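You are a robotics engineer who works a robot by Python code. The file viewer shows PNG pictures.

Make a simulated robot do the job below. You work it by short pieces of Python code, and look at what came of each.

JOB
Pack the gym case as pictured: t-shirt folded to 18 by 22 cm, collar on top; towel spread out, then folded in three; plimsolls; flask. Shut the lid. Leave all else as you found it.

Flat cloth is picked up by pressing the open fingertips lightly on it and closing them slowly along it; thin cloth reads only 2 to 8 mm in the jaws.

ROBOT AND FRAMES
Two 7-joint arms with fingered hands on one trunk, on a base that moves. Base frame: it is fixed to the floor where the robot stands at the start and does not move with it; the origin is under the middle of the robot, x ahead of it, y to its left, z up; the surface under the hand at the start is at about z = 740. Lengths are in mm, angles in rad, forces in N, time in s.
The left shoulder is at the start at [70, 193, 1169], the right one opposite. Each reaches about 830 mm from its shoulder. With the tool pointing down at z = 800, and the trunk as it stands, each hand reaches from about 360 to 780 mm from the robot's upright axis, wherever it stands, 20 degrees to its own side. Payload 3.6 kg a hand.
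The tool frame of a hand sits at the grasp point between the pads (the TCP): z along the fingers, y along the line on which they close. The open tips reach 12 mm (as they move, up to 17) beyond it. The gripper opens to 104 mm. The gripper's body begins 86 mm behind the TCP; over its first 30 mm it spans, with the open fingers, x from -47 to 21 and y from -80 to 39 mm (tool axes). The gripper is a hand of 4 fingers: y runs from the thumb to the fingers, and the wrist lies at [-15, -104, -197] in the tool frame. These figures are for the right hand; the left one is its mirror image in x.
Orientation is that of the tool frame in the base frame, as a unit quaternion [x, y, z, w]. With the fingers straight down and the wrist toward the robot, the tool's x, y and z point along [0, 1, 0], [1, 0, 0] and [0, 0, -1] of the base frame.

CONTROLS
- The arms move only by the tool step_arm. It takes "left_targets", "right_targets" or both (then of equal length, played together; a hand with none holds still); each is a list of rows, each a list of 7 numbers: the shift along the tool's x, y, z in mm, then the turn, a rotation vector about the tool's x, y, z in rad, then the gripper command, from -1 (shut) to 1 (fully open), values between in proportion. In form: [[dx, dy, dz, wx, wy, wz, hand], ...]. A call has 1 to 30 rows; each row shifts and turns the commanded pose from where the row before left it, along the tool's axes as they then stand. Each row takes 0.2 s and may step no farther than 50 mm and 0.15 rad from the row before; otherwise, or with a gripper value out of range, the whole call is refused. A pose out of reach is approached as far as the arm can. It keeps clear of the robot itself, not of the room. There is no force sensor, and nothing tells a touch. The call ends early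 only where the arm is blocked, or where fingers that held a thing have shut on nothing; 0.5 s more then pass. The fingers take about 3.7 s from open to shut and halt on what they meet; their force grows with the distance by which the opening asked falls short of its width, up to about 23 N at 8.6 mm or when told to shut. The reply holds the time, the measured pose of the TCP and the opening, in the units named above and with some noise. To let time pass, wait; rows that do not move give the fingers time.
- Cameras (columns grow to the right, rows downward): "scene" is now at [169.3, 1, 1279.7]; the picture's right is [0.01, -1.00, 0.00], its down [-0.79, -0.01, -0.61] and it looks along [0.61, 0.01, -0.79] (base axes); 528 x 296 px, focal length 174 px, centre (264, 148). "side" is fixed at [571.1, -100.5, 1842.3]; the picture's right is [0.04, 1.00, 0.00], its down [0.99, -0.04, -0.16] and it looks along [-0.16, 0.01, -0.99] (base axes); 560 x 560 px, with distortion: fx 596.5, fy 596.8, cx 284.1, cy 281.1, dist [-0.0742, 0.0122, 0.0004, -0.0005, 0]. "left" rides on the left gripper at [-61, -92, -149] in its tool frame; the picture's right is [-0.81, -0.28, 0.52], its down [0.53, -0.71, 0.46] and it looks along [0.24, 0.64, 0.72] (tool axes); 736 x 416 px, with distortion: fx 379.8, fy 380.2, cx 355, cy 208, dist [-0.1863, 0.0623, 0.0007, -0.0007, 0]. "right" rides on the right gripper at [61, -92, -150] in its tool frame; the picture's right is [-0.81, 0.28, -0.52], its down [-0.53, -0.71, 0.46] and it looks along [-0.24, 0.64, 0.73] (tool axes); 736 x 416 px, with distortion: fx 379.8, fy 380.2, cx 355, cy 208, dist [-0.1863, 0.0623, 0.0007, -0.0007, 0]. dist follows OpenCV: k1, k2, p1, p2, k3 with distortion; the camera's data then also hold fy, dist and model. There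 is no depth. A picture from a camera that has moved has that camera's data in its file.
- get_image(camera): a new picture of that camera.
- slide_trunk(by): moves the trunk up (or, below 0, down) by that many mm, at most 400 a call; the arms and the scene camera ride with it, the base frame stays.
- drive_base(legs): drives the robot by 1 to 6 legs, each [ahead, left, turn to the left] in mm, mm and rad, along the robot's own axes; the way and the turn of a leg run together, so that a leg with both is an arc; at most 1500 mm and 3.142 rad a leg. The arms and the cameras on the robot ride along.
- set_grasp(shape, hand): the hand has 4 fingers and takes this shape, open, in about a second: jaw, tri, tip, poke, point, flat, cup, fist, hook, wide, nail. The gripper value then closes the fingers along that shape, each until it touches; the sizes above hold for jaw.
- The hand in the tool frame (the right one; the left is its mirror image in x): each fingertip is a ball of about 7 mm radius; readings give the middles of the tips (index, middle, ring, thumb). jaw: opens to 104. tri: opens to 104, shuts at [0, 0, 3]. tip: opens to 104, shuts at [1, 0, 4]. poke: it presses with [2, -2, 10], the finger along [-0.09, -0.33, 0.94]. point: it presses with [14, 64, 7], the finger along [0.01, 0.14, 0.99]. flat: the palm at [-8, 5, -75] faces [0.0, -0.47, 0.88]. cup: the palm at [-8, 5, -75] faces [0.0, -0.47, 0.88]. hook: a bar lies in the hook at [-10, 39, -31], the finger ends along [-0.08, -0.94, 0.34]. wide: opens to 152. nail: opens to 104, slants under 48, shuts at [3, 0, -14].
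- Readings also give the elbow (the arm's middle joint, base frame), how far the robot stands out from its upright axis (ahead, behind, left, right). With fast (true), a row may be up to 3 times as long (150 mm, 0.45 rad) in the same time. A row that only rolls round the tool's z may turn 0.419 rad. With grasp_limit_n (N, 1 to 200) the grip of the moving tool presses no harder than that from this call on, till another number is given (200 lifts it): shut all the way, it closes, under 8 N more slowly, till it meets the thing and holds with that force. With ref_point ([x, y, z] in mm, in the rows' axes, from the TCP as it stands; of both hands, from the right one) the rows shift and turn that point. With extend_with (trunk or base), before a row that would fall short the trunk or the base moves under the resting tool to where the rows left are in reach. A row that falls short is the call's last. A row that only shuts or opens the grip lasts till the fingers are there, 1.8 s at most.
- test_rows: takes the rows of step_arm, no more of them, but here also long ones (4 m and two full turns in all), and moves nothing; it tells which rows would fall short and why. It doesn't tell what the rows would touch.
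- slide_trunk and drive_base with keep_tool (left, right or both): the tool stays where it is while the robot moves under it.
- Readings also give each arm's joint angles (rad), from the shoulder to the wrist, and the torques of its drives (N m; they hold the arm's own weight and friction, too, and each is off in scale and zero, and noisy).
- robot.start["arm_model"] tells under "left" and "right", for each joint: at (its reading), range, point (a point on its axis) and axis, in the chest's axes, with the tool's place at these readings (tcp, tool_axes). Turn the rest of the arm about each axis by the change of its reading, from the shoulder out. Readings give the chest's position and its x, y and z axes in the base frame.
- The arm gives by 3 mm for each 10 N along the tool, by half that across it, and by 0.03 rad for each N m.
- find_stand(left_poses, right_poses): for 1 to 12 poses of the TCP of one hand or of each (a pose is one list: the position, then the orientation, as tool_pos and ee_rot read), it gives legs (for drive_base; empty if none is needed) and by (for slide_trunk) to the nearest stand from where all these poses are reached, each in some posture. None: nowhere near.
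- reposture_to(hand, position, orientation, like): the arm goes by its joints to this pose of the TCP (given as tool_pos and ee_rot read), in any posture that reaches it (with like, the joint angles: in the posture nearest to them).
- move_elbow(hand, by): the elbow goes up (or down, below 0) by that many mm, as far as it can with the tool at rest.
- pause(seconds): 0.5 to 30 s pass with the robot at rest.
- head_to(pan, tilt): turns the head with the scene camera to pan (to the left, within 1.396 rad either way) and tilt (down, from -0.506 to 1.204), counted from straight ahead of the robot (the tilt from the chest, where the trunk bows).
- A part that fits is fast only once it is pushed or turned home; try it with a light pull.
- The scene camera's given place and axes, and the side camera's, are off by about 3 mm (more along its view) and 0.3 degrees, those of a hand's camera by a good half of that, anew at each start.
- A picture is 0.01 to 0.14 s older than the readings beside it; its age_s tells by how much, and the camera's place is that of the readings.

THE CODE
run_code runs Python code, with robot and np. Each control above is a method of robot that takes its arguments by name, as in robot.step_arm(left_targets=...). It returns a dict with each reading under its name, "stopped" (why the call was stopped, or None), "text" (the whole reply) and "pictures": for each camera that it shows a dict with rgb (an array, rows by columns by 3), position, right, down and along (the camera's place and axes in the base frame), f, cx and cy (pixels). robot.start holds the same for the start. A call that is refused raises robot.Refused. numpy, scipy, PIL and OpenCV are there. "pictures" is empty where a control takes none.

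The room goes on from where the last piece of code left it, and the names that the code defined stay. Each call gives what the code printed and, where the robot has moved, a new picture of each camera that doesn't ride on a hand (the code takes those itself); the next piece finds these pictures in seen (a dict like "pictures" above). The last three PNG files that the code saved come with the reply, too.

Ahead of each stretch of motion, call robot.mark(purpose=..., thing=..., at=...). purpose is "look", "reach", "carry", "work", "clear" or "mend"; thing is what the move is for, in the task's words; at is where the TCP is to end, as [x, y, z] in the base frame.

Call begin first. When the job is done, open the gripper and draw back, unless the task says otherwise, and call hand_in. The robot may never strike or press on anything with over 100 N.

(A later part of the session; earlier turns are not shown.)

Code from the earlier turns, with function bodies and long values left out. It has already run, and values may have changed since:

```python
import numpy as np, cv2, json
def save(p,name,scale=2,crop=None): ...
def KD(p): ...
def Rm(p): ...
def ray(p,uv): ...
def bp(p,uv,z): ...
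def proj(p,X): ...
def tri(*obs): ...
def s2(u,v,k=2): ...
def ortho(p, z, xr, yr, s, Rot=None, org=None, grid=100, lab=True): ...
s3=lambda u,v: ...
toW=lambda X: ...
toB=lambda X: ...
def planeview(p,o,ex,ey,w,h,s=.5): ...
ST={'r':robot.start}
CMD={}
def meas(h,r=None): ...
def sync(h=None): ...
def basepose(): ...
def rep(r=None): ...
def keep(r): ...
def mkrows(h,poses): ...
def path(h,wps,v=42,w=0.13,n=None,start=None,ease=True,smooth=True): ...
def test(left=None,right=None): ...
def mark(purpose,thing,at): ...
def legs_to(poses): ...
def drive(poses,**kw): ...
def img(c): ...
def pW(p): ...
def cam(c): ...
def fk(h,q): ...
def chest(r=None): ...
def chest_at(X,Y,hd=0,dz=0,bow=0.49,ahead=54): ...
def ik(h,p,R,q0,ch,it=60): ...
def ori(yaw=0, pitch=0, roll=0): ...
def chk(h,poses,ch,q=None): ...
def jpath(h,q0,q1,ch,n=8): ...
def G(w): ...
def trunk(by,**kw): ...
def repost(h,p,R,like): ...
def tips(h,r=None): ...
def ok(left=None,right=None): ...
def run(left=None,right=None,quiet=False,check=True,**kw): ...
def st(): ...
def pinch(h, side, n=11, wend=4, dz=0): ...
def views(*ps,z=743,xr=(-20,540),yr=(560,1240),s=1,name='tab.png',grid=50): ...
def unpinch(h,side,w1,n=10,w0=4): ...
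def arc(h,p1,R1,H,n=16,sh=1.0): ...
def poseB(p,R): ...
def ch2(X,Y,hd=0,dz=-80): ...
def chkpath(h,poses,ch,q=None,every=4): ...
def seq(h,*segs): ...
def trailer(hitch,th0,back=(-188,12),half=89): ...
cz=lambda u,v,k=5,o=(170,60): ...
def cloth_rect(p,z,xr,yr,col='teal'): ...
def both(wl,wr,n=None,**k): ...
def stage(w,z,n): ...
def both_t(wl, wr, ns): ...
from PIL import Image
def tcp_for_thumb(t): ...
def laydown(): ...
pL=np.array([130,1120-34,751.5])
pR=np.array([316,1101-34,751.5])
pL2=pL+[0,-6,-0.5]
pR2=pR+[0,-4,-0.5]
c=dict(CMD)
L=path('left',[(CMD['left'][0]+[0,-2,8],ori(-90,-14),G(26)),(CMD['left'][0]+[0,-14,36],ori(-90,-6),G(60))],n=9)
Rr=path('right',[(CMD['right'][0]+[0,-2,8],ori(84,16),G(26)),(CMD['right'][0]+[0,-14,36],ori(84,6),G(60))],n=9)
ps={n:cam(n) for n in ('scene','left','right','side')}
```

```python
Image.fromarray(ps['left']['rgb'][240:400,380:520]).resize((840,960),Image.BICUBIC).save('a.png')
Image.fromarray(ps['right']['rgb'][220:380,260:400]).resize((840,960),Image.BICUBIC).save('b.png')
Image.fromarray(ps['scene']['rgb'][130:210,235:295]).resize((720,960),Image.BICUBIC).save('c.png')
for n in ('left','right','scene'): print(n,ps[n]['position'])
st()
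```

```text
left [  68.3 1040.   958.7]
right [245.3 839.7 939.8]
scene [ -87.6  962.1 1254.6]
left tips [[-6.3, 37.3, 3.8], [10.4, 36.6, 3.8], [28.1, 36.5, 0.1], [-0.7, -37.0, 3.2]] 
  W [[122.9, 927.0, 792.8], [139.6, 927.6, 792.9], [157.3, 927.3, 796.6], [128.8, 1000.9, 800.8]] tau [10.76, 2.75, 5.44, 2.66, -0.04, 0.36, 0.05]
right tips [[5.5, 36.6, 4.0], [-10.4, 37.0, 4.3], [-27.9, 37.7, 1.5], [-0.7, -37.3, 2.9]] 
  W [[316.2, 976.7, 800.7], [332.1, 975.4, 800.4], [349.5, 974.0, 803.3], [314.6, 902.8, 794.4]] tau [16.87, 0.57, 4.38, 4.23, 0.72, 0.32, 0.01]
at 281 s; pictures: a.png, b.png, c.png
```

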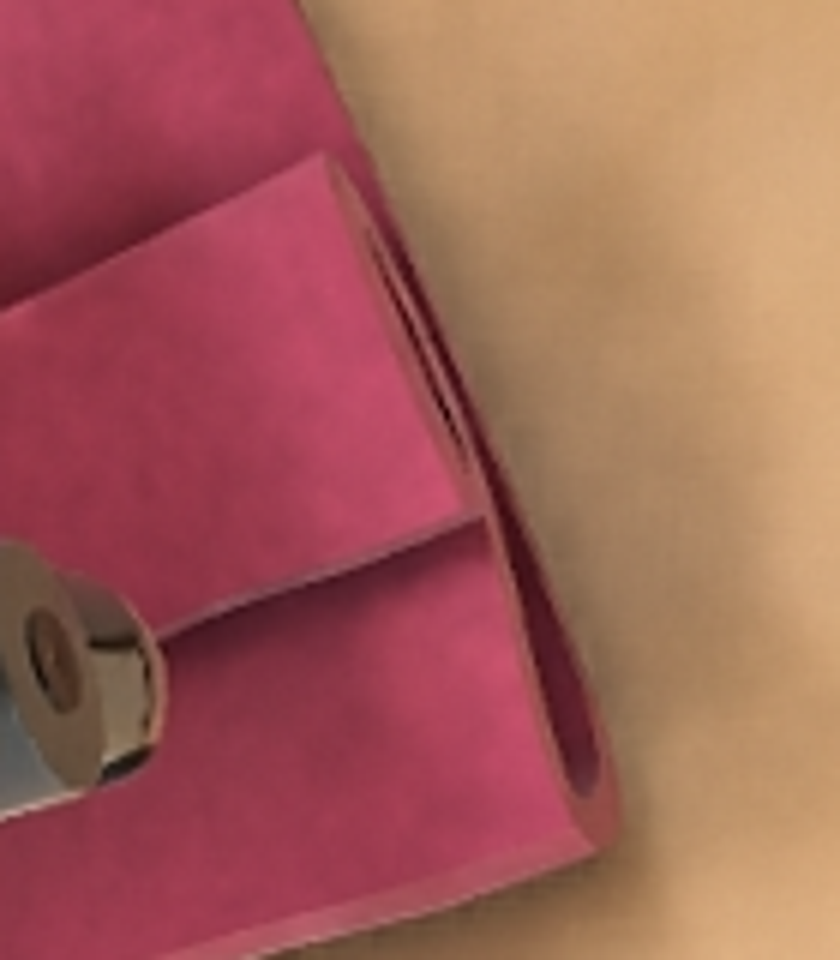

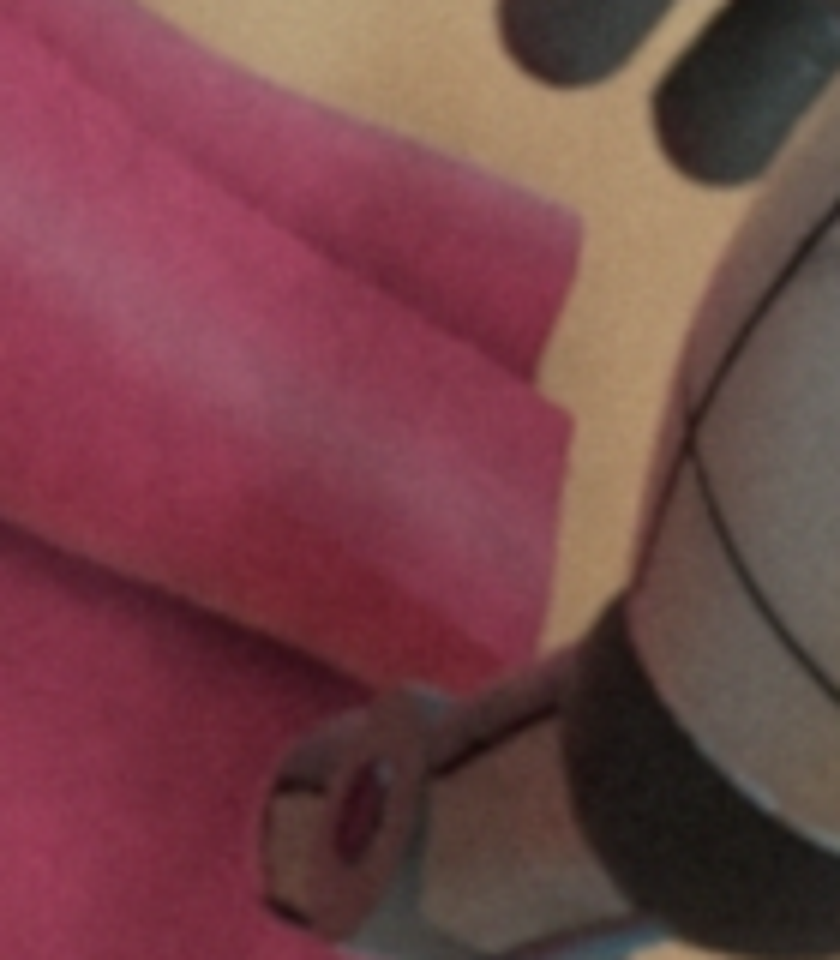

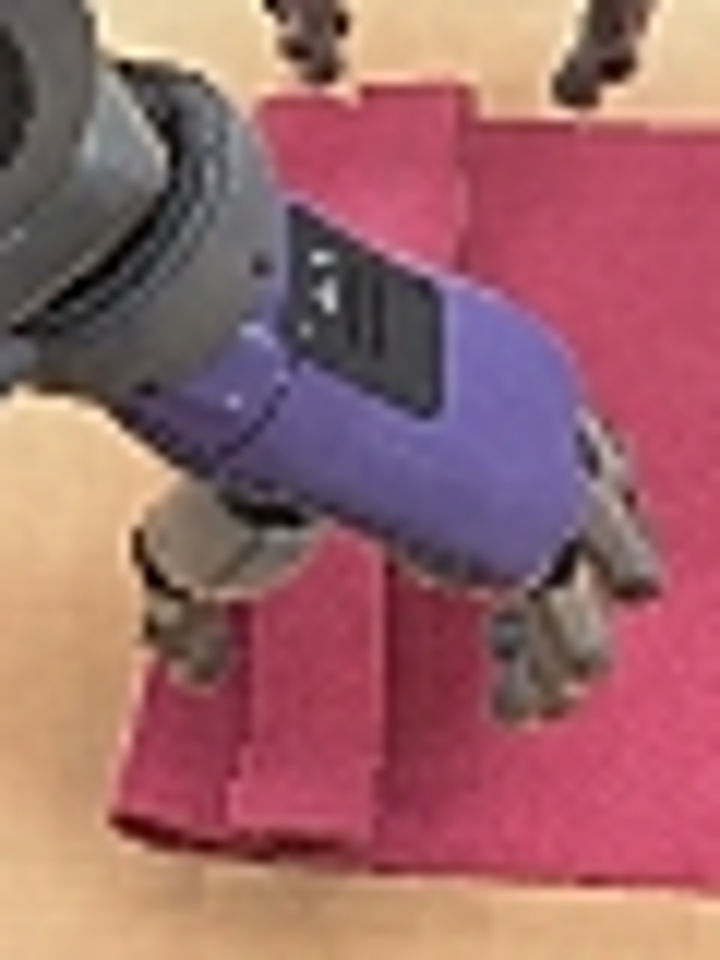

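```python
lc=lambda u,v:(ps['left'],cz(u,v,6,(380,240))); rc=lambda u,v:(ps['right'],cz(u,v,6,(260,220))); sc_=lambda u,v:(ps['scene'],cz(u,v,12,(235,130)))
print('near lip edge',tri(lc(468,512),sc_(230,822)))
print('near lip apex',tri(lc(325,152),sc_(374,835)))
print('near fold top',tri(lc(600,848),sc_(110,815)))
print('far lip edge',tri(rc(572,415),sc_(358,90)))
print('far fold top',tri(rc(582,215),sc_(258,100)))
```

```text
near lip edge (array([103.7, 995.6, 768.1]), [array([-3.1, -0.5]), array([-0.3,  0.5])])
near lip apex (array([100.9, 961. , 767.4]), [array([-3.4, -0.2]), array([-0.3,  0.6])])
near fold top (array([ 105.6, 1024.3,  768.3]), [array([-1.9, -0.6]), array([-0.2,  0.2])])
far lip edge (array([345.8, 966.8, 758.1]), [array([ 2.4, -0.6]), array([0.1, 0.4])])
far fold top (array([347.6, 998.5, 750.2]), [array([ 2.6, -0.6]), array([0.1, 0.5])])
at 281 s; pictures: none, as the robot has not moved
```

```python
def at_tip(tip,loc,R): return np.array(tip,float)-R@np.array(loc,float)
RL=ori(-92,12); RR=ori(84,-12); tl=(-0.7,-37,3.2); tr=(-2.5,36.8,4.1)
def stroke(x,y0,loc,R): return [(at_tip((x,y0+dy,z),loc,R),R) for dy,z in [(2,772),(-3,759.5),(-22,758.5),(-42,758.5),(-62,765),(-80,790)]]
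mark('mend','towel, curled lip of the first fold',(148,900,790))
D=both_t(stroke(148,992,tl,RL),stroke(305,967,tr,RR),[4,2,3,3,2,2])
run(**D)
ps={n:cam(n) for n in ('scene','left','right','side')}
Image.fromarray(np.vstack([ps['left']['rgb'],ps['right']['rgb']])).resize((736*3//2,416*3)).save('wr.png')
views(ps['scene'],ps['left'],ps['right'],z=746,xr=(40,420),yr=(720,1200),s=.8)
```

```text
t 285.2 stopped: None
left [147.  877.  800.2] cmd-meas [ 0.5 -0.5  0.6] rot err 0.004 w 60.5 elbow [ -17.8 1228.1  893. ]
right [299.2 852.8 801.1] cmd-meas [-0.3 -0.5  0.6] rot err 0.005 w 60.5 elbow [ 56.8 647.6 991. ]
at 286 s; pictures: scene, side, wr.png, tab.png
```

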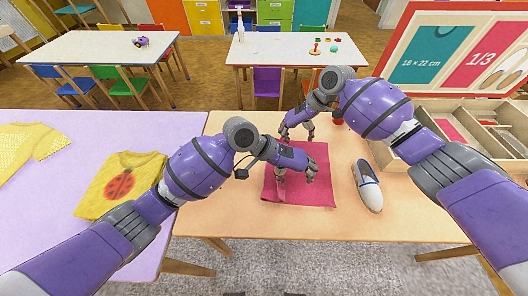

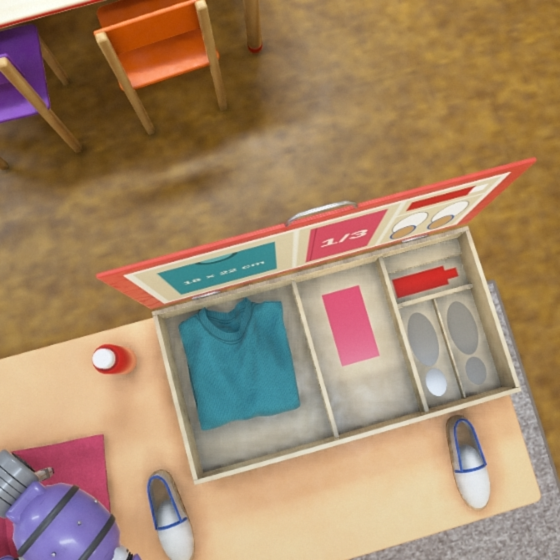

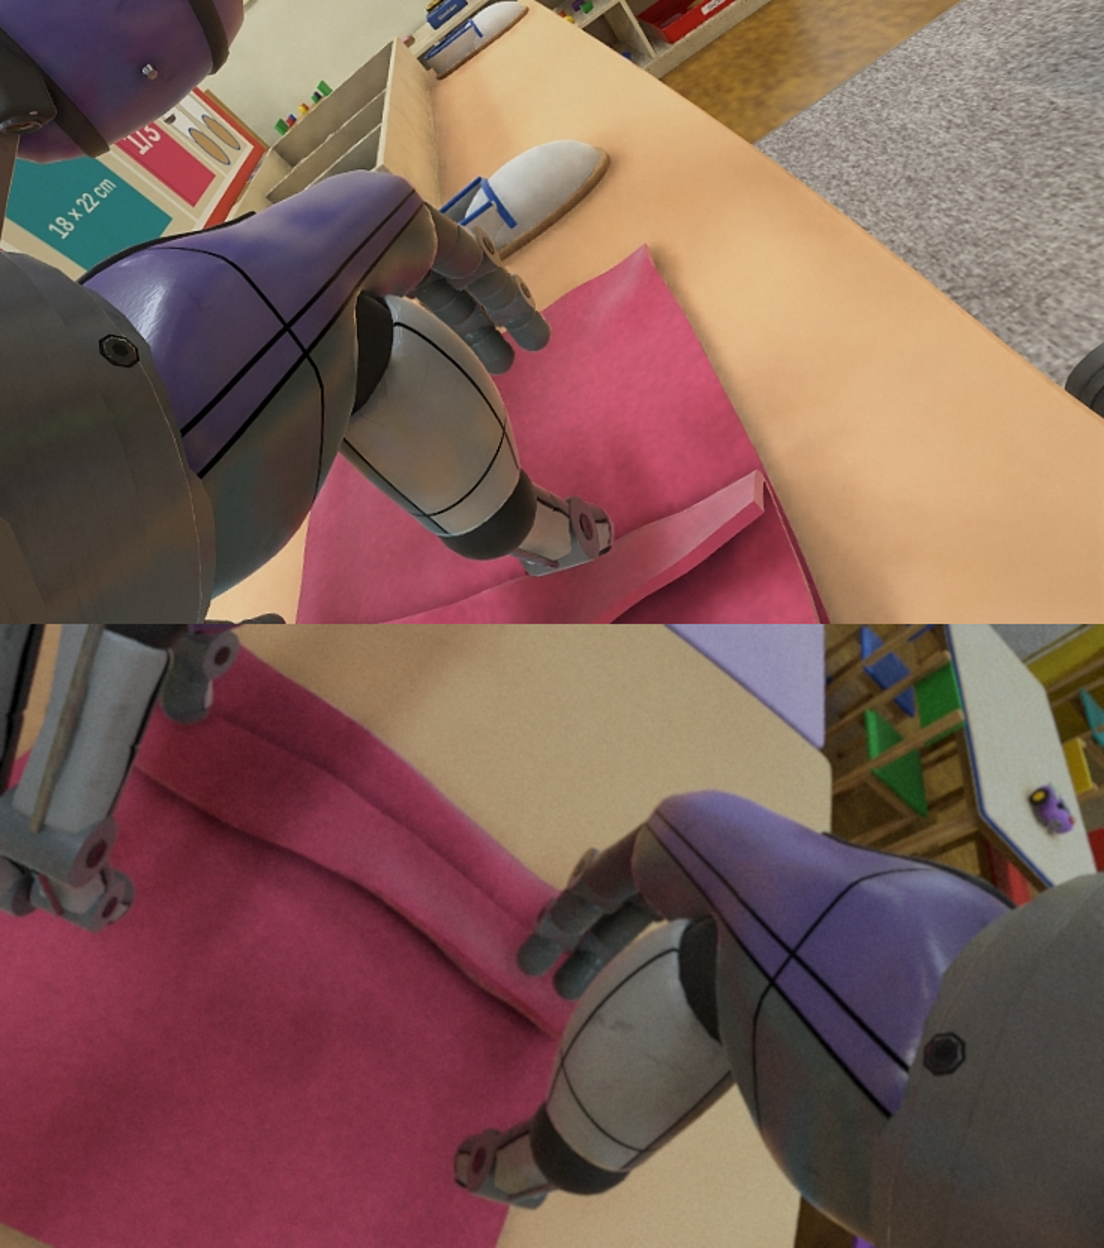

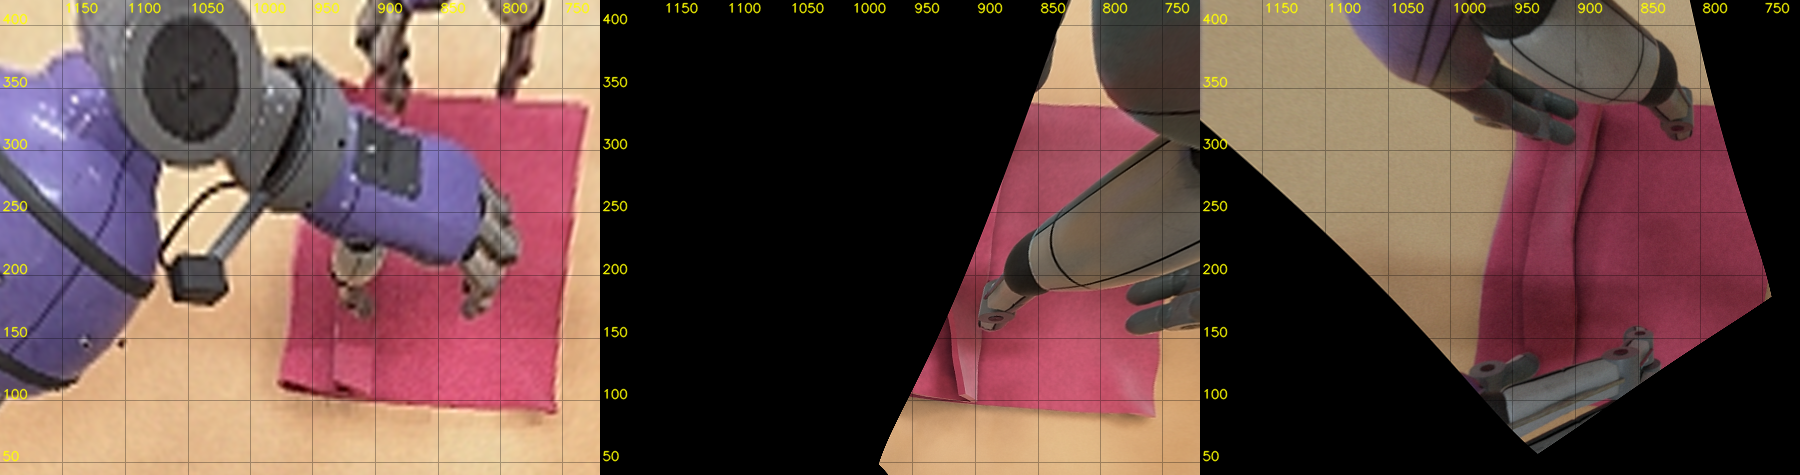

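```python
Image.fromarray(ps['left']['rgb'][290:416,380:580]).resize((1400,882),Image.BICUBIC).save('a.png')
Image.fromarray(ps['right']['rgb'][0:300,50:400]).resize((1225,1050),Image.BICUBIC).save('b.png')
Image.fromarray(ps['scene']['rgb'][150:215,250:310]).resize((960,1040),Image.BICUBIC).save('c.png')
for n in ('left','right','scene'): print(n,ps[n]['position'])
```

```text
left [ 90.8 999.9 927.9]
right [231.9 800.3 965.9]
scene [ -87.6  962.2 1254.6]
at 286 s; pictures: a.png, b.png, c.png
```

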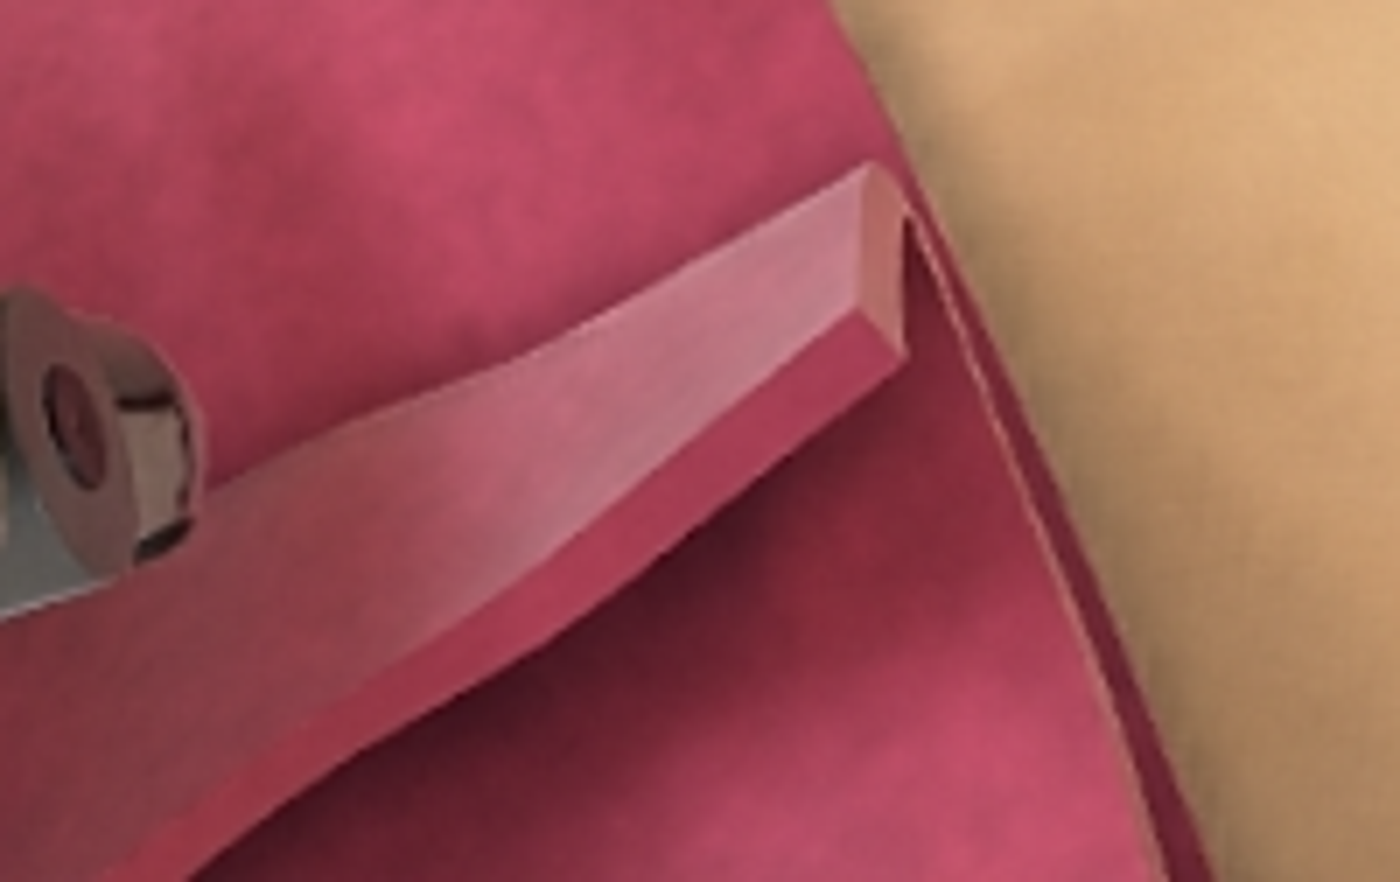

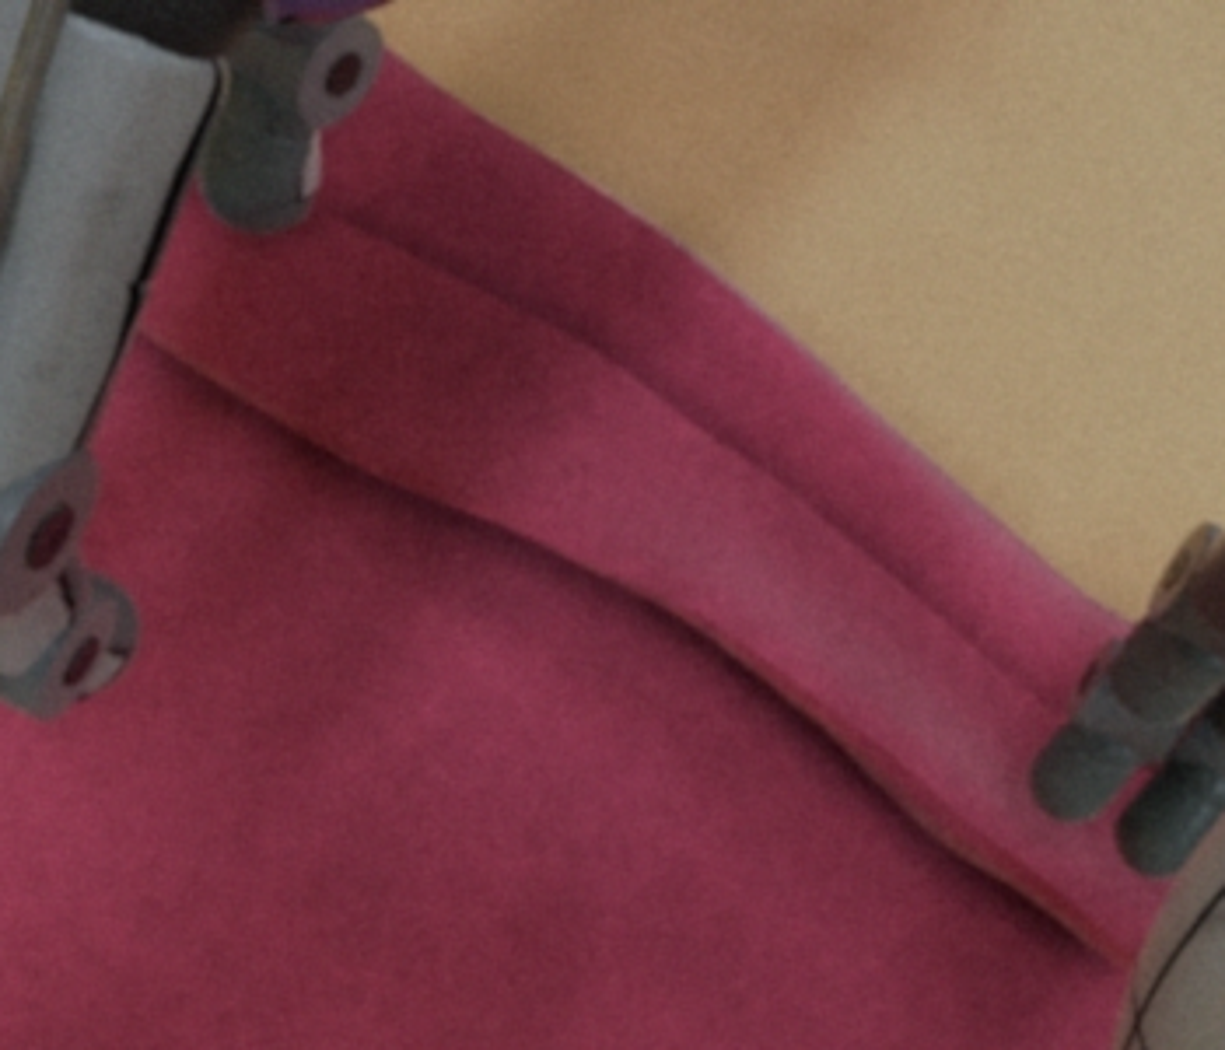

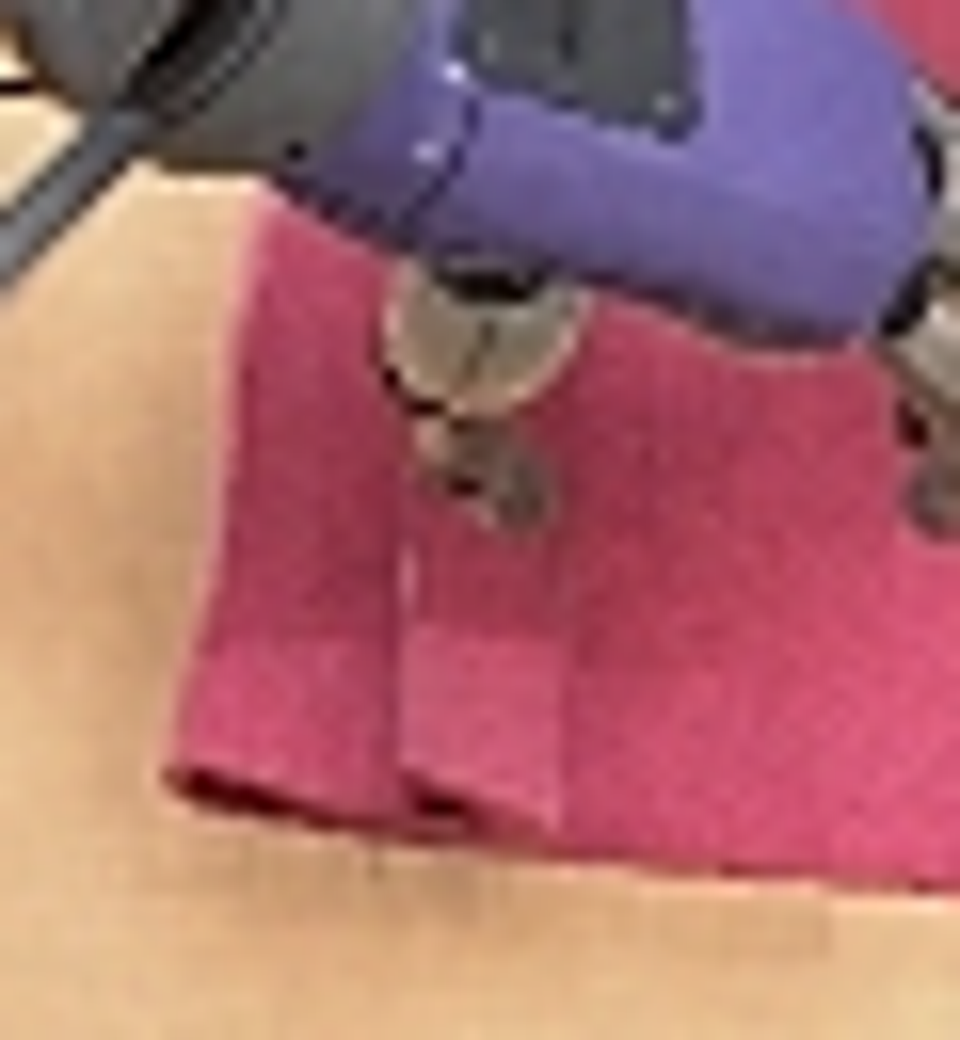

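```python
print(tri((ps['left'],cz(880,330,7,(380,290))),(ps['scene'],cz(405,770,16,(250,150)))), bp(ps['left'],cz(885,175,7,(380,290)),750))
RL=ori(-92,16)
wl=[(at_tip(t,tl,RL),RL) for t in [(122,940,790),(114,944,763),(114,922,760),(120,901,761),(142,889,763),(205,882,764)]]
L=path('left',wl,v=11)
Rr=path('right',[((318,780,812),ori(86,0),G(46))],n=8)
print(len(L))
run(L,Rr)
ps={n:cam(n) for n in ('scene','left','right','side')}
Image.fromarray(np.vstack([ps['left']['rgb'],ps['right']['rgb']])).resize((736*3//2,416*3)).save('wr.png')
views(ps['scene'],ps['left'],ps['right'],z=746,xr=(40,420),yr=(620,1100),s=.8)
```

```text
(array([ 99.7, 934.1, 791. ]), [array([5.4, 1. ]), array([ 0.4, -0.6])]) [ 98.7 902.4 750. ]
20
t 290.0 stopped: None
left [204.7 847.4 776.7] cmd-meas [-0.2 -0.1  0.6] rot err 0.005 w 60.5 elbow [   7.3 1187.1  902. ]
right [318.8 780.6 811.9] cmd-meas [-0.8 -0.6  0.1] rot err 0.007 w 45.4 elbow [  43.7  614.8 1000. ]
at 290 s; pictures: scene, side, wr.png, tab.png
```

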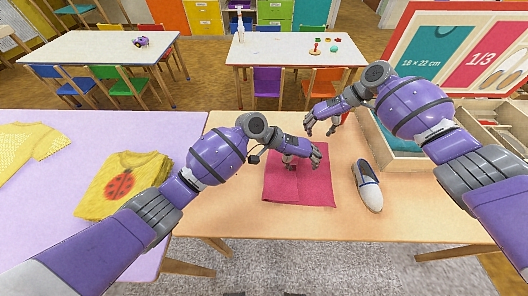

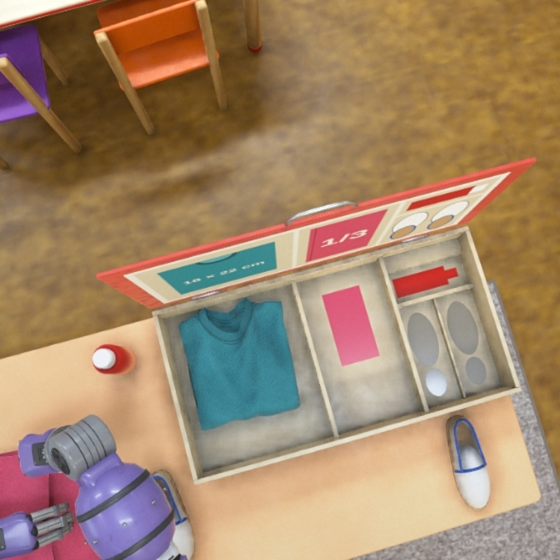

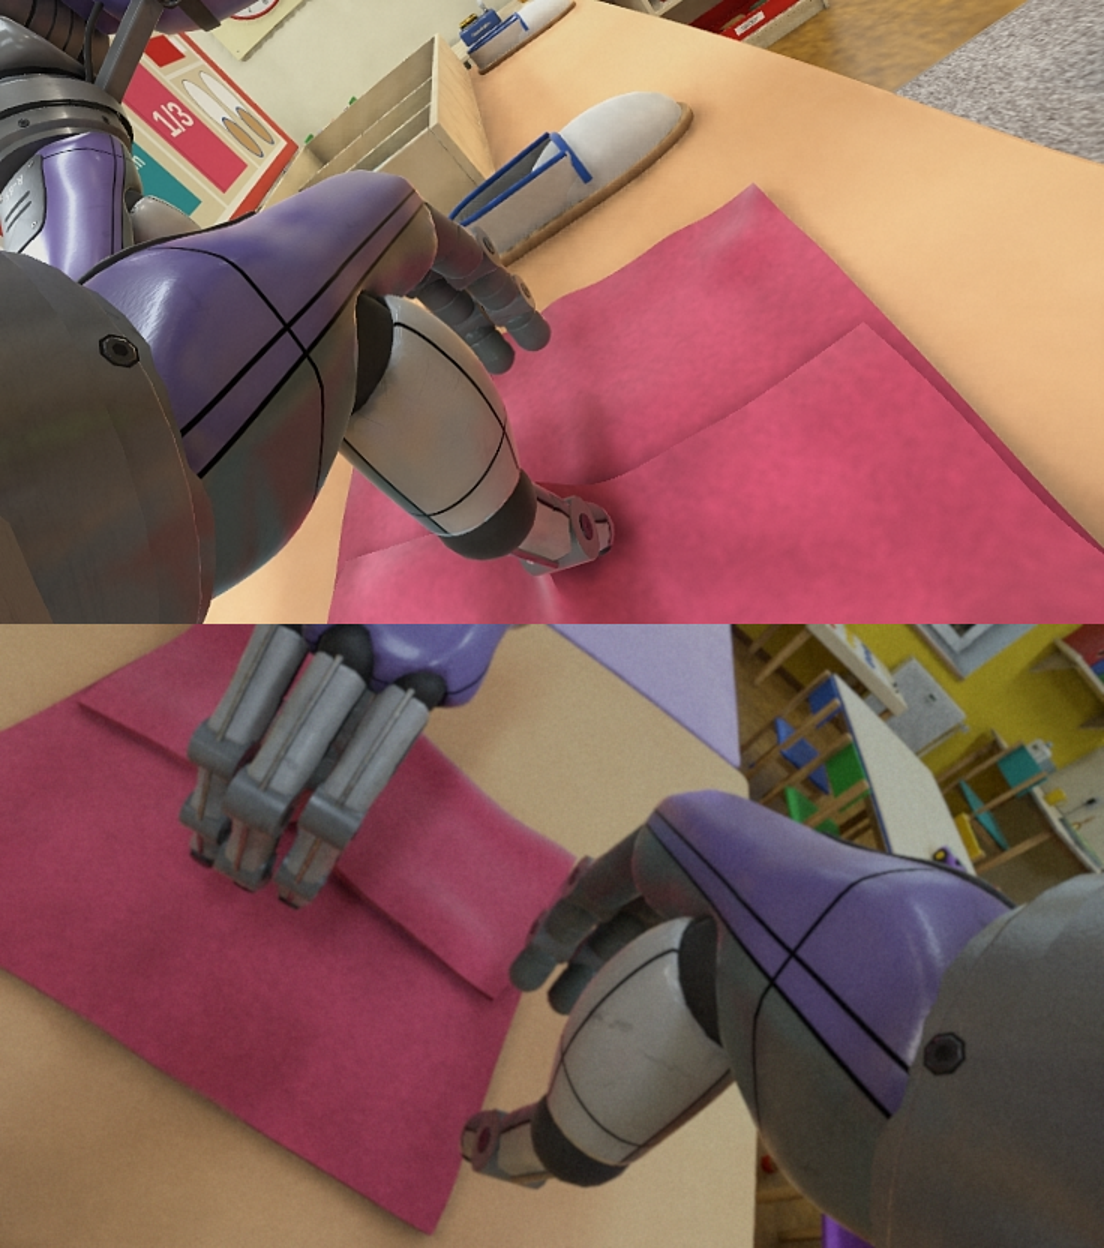

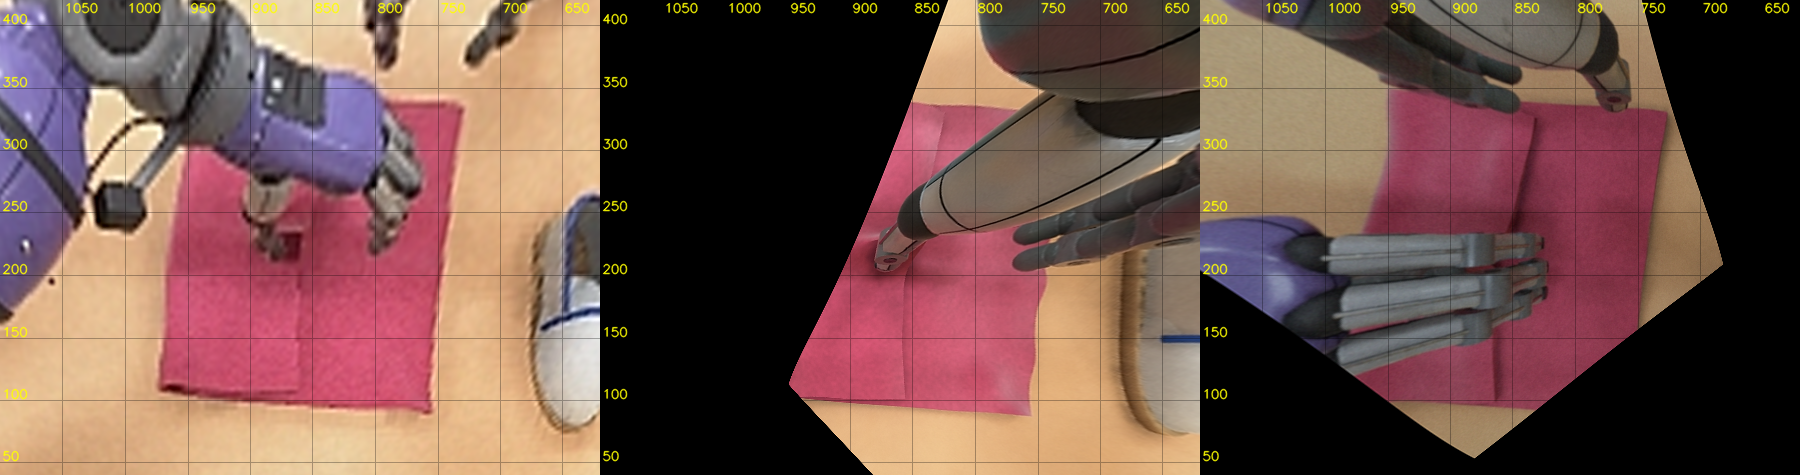

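```python
def two_tip(h,a,b,yaw):
    # a: thumb ball centre, b: finger ball centre (index/middle mean); returns (p,R,g)
    a=np.array(a,float);b=np.array(b,float); d=b-a; Ld=np.linalg.norm(d); w=Ld-14.8
    pit=np.degrees(np.arcsin((d[2]+0.6)/Ld)); R=ori(yaw,pit); return ((a+b)/2-R@np.array([0,-0.3,3.6]),R,G(w))
u=np.array([np.sin(np.radians(6)),np.cos(np.radians(6)),0])  # across the folds, to the left
eL=np.array([150,858,0.]); eR=np.array([292,838,0.]); Z=lambda z:np.array([0,0,z])
def poseL(dp,df,zp,zf): return two_tip('left',eL+u*df+Z(zf),eL+u*dp+Z(zp),-96)
def poseR(dp,df,zp,zf): return two_tip('right',eR+u*dp+Z(zp),eR+u*df+Z(zf),84)
K=[(-40,22,778,782),(-40,22,756,760),(-40,22,748.8,752.8),(-40,33,748.8,752.8),(-40,44,748.8,753),(-44,42,775,782)]
mark('work','towel, even out the first third',poseL(*K[4])[0])
D=both_t([poseL(*k) for k in K],[poseR(*k) for k in K],[5,2,2,3,3,3])
run(**D)
ps={n:cam(n) for n in ('scene','left','right','side')}
Image.fromarray(np.vstack([ps['left']['rgb'],ps['right']['rgb']])).resize((736*3//2,416*3)).save('wr.png')
views(ps['scene'],ps['left'],ps['right'],z=746,xr=(40,420),yr=(620,1100),s=.8)
```

```text
t 294.1 stopped: None
left [149.7 856.6 781.1] cmd-meas [ 0.1 -0.2  1. ] rot err 0.005 w 73.1 elbow [  22.2 1180.4  915. ]
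right [292.2 836.3 781.8] cmd-meas [-0.3  0.7  0.3] rot err 0.006 w 68.0 elbow [ 21.1 619.2 966. ]
at 294 s; pictures: scene, side, wr.png, tab.png
```

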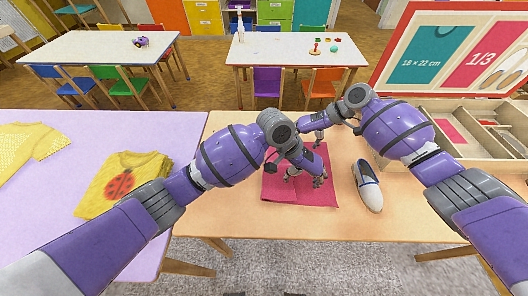

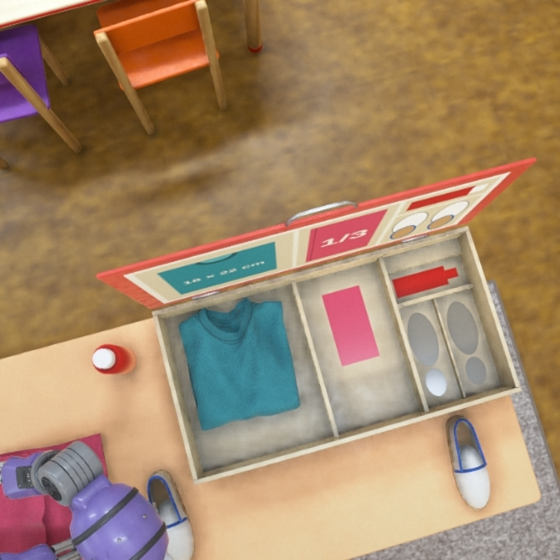

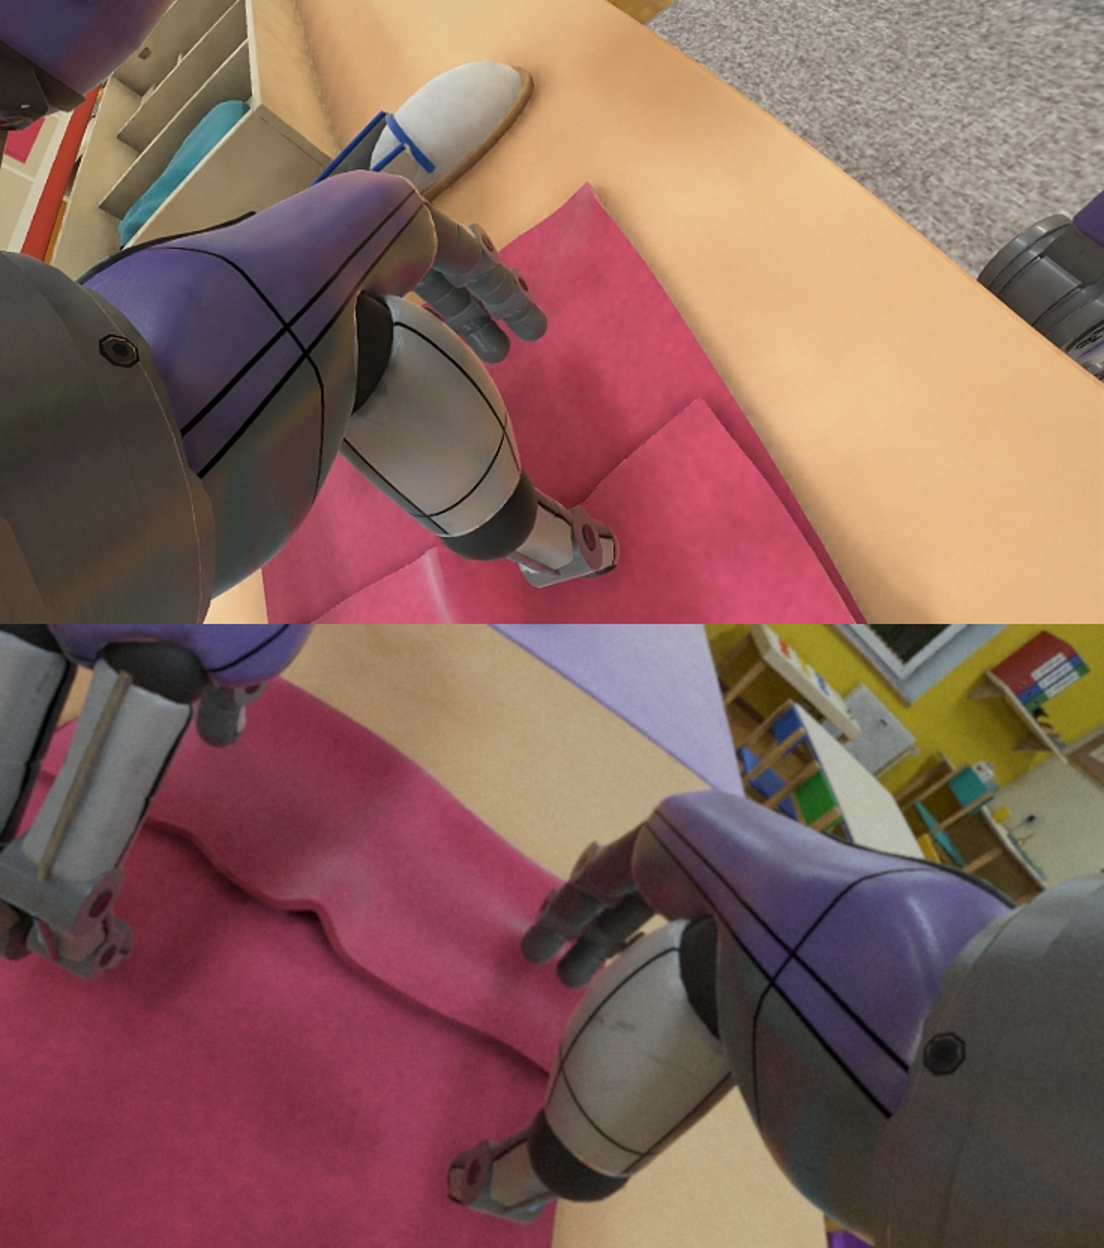

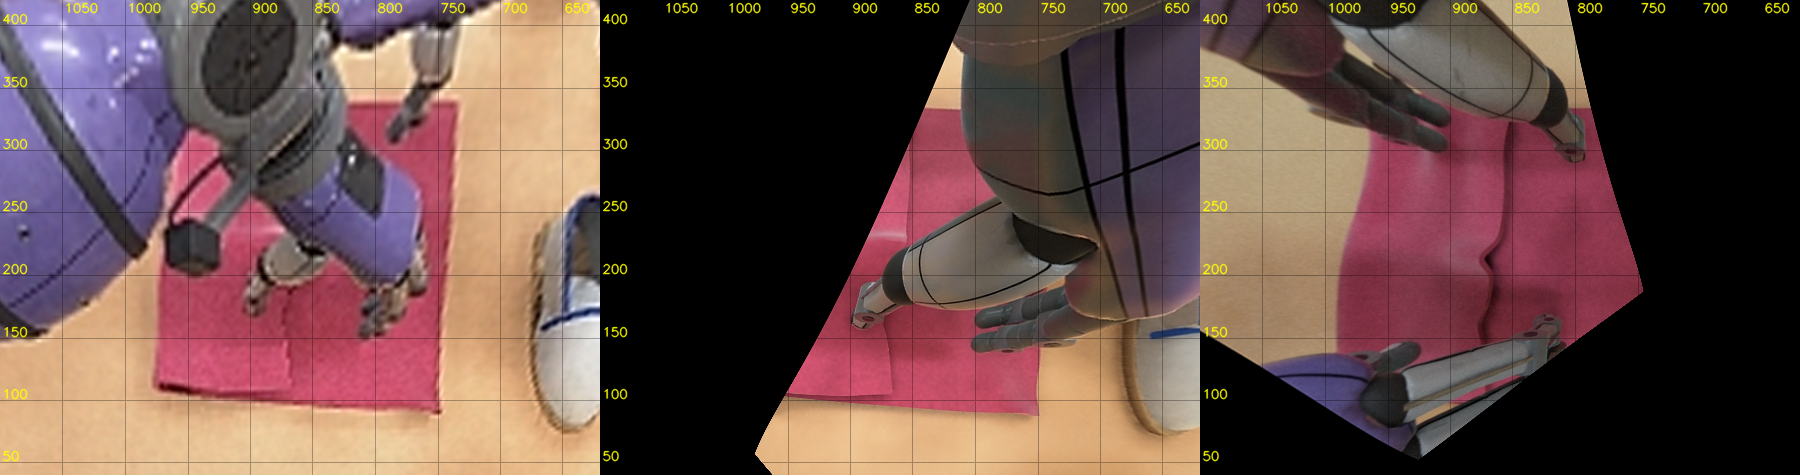

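```python
RL=ori(-93,0); RR=ori(86,0)
pL=np.array([120,749+36,751.]); pR=np.array([303,736+36,751.])
mark('reach','towel, right edge',pL)
D=both_t([(pL+[8,15,27],RL,G(52)),(pL+[0,0,8],RL,G(46)),(pL,RL,G(46))],[(pR+[-3,15,27],RR,G(50)),(pR+[0,0,8],RR,G(46)),(pR,RR,G(46))],[4,3,2])
L,Rr=D['left'],D['right']
c=dict(CMD); CMD['left']=list(L[-1]); CMD['right']=list(Rr[-1]); L+=pinch('left',0,n=11); Rr+=pinch('right',0,n=11); CMD.update(c)
run(L,Rr); st()
def look(z=746,xr=(40,420),yr=(620,1100)):
    global ps
    ps={n:cam(n) for n in ('scene','left','right','side')}
    Image.fromarray(np.vstack([ps['left']['rgb'],ps['right']['rgb']])).resize((736*3//2,416*3)).save('wr.png')
    views(ps['scene'],ps['left'],ps['right'],z=z,xr=xr,yr=yr,s=.8)
look()
```

```text
t 299.9 stopped: None
left [120.2 784.  753.9] cmd-meas [-0.2  1.  -2.9] rot err 0.008 w 7.6 elbow [   2.5 1136.8  897. ]
right [304.3 772.4 753.6] cmd-meas [-1.3 -0.4 -2.6] rot err 0.007 w 5.0 elbow [ 26.7 616.8 975. ]
left tips [[-5.6, 11.6, 3.7], [10.8, 11.0, 2.9], [28.0, 8.2, -1.1], [-2.4, -4.4, 0.9]] 
  W [[114.0, 772.7, 750.3], [130.5, 772.4, 751.1], [147.8, 774.4, 755.0], [118.1, 788.5, 753.0]] tau [8.72, 0.71, 2.59, 2.55, -0.19, -0.33, -0.03]
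right tips [[10.2, 9.5, 3.9], [-11.3, 6.8, 1.9], [-26.7, 4.4, 0.1], [2.8, -4.5, 1.2]] 
  W [[294.8, 782.6, 749.7], [316.1, 778.4, 751.8], [331.3, 774.9, 753.6], [301.2, 768.1, 752.4]] tau [12.93, 3.91, 2.58, 2.31, 0.05, -0.27, -0.03]
at 300 s; pictures: scene, side, wr.png, tab.png
```

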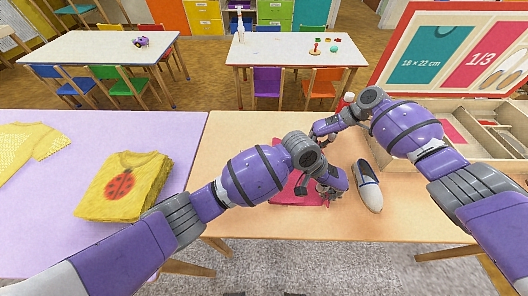

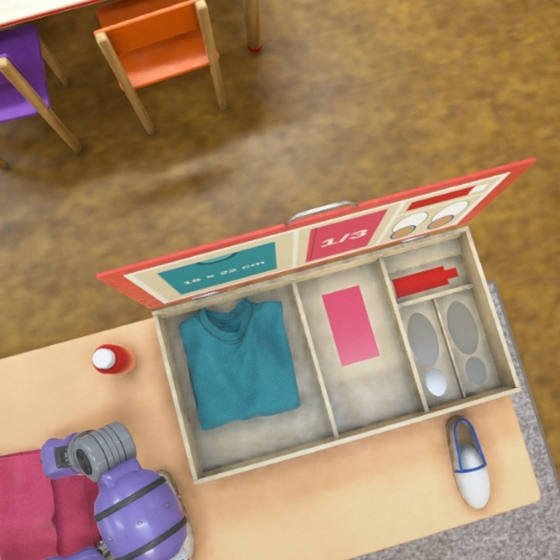

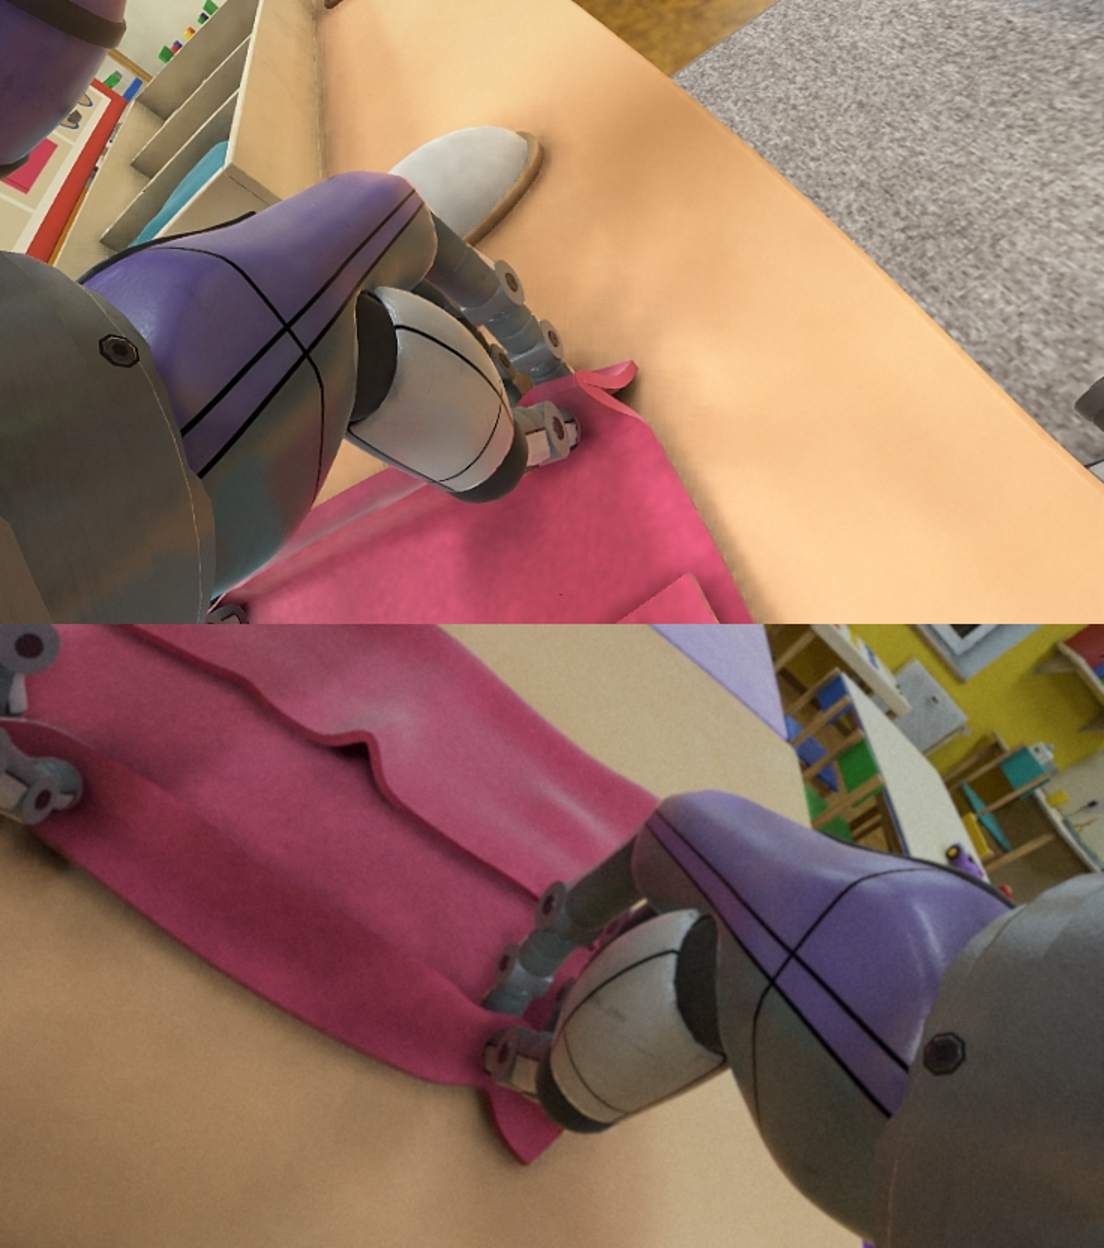

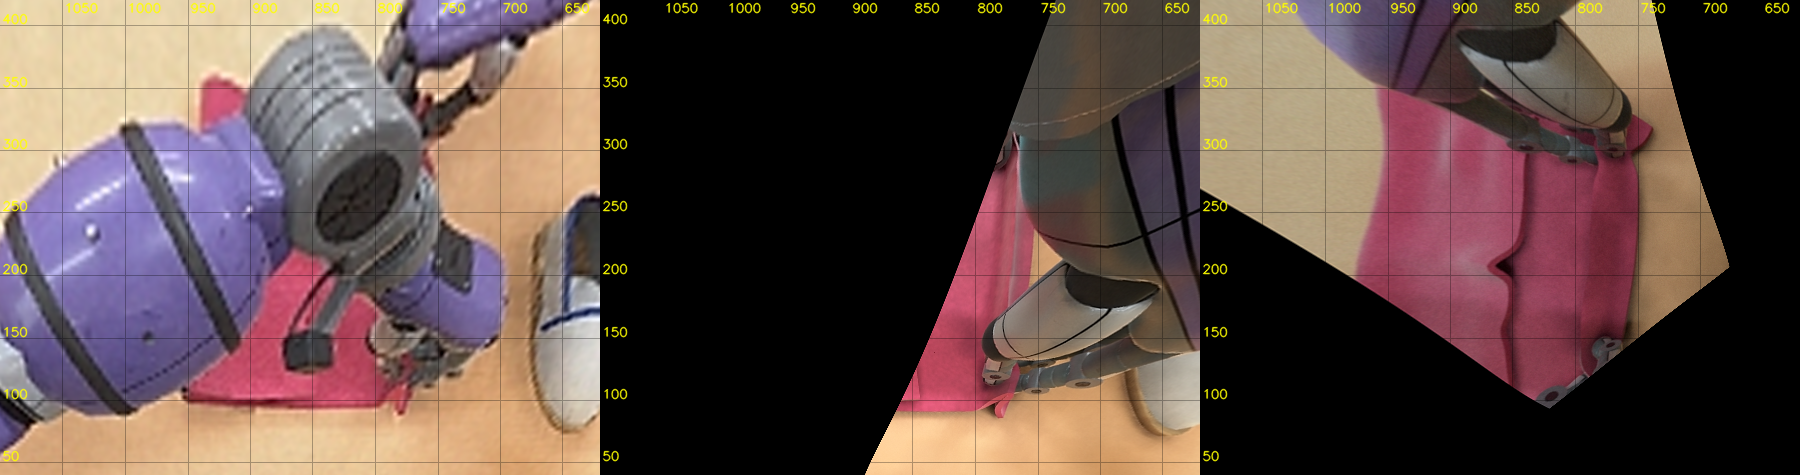

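```python
mark('work','towel, fold the right third over',(124,879,769))
L=arc('left',(124,879,769),ori(-93,16),34,n=13); Rr=arc('right',(307,867,769),ori(86,-16),34,n=13)
run(L,Rr); st(); look()
```

```text
t 303.1 stopped: None
left [124.5 880.1 769.5] cmd-meas [-0.5 -1.1 -0.5] rot err 0.002 w 6.1 elbow [ -44.9 1243.8  882. ]
right [307.7 867.1 769.1] cmd-meas [-0.7 -0.1 -0.1] rot err 0.006 w 3.6 elbow [ 66.7 676.1 989. ]
left tips [[-8.5, 12.5, 3.4], [10.6, 9.4, 1.9], [27.7, 5.8, -0.2], [-2.6, -3.2, 0.7]] 
  W [[115.3, 867.6, 769.7], [134.6, 869.9, 770.3], [151.8, 873.1, 771.3], [122.0, 883.1, 767.9]] tau [9.6, 2.24, 4.0, 2.81, -0.02, 0.11, 0.07]
right tips [[10.9, 9.3, 4.9], [-9.9, 5.6, 1.9], [-27.2, 3.8, 1.2], [3.9, -3.4, 0.7]] 
  W [[297.4, 875.4, 761.8], [317.9, 871.3, 765.8], [335.1, 868.6, 767.0], [303.6, 863.9, 769.3]] tau [15.89, 1.33, 4.87, 3.37, 0.25, 0.27, -0.05]
at 303 s; pictures: scene, side, wr.png, tab.png
```

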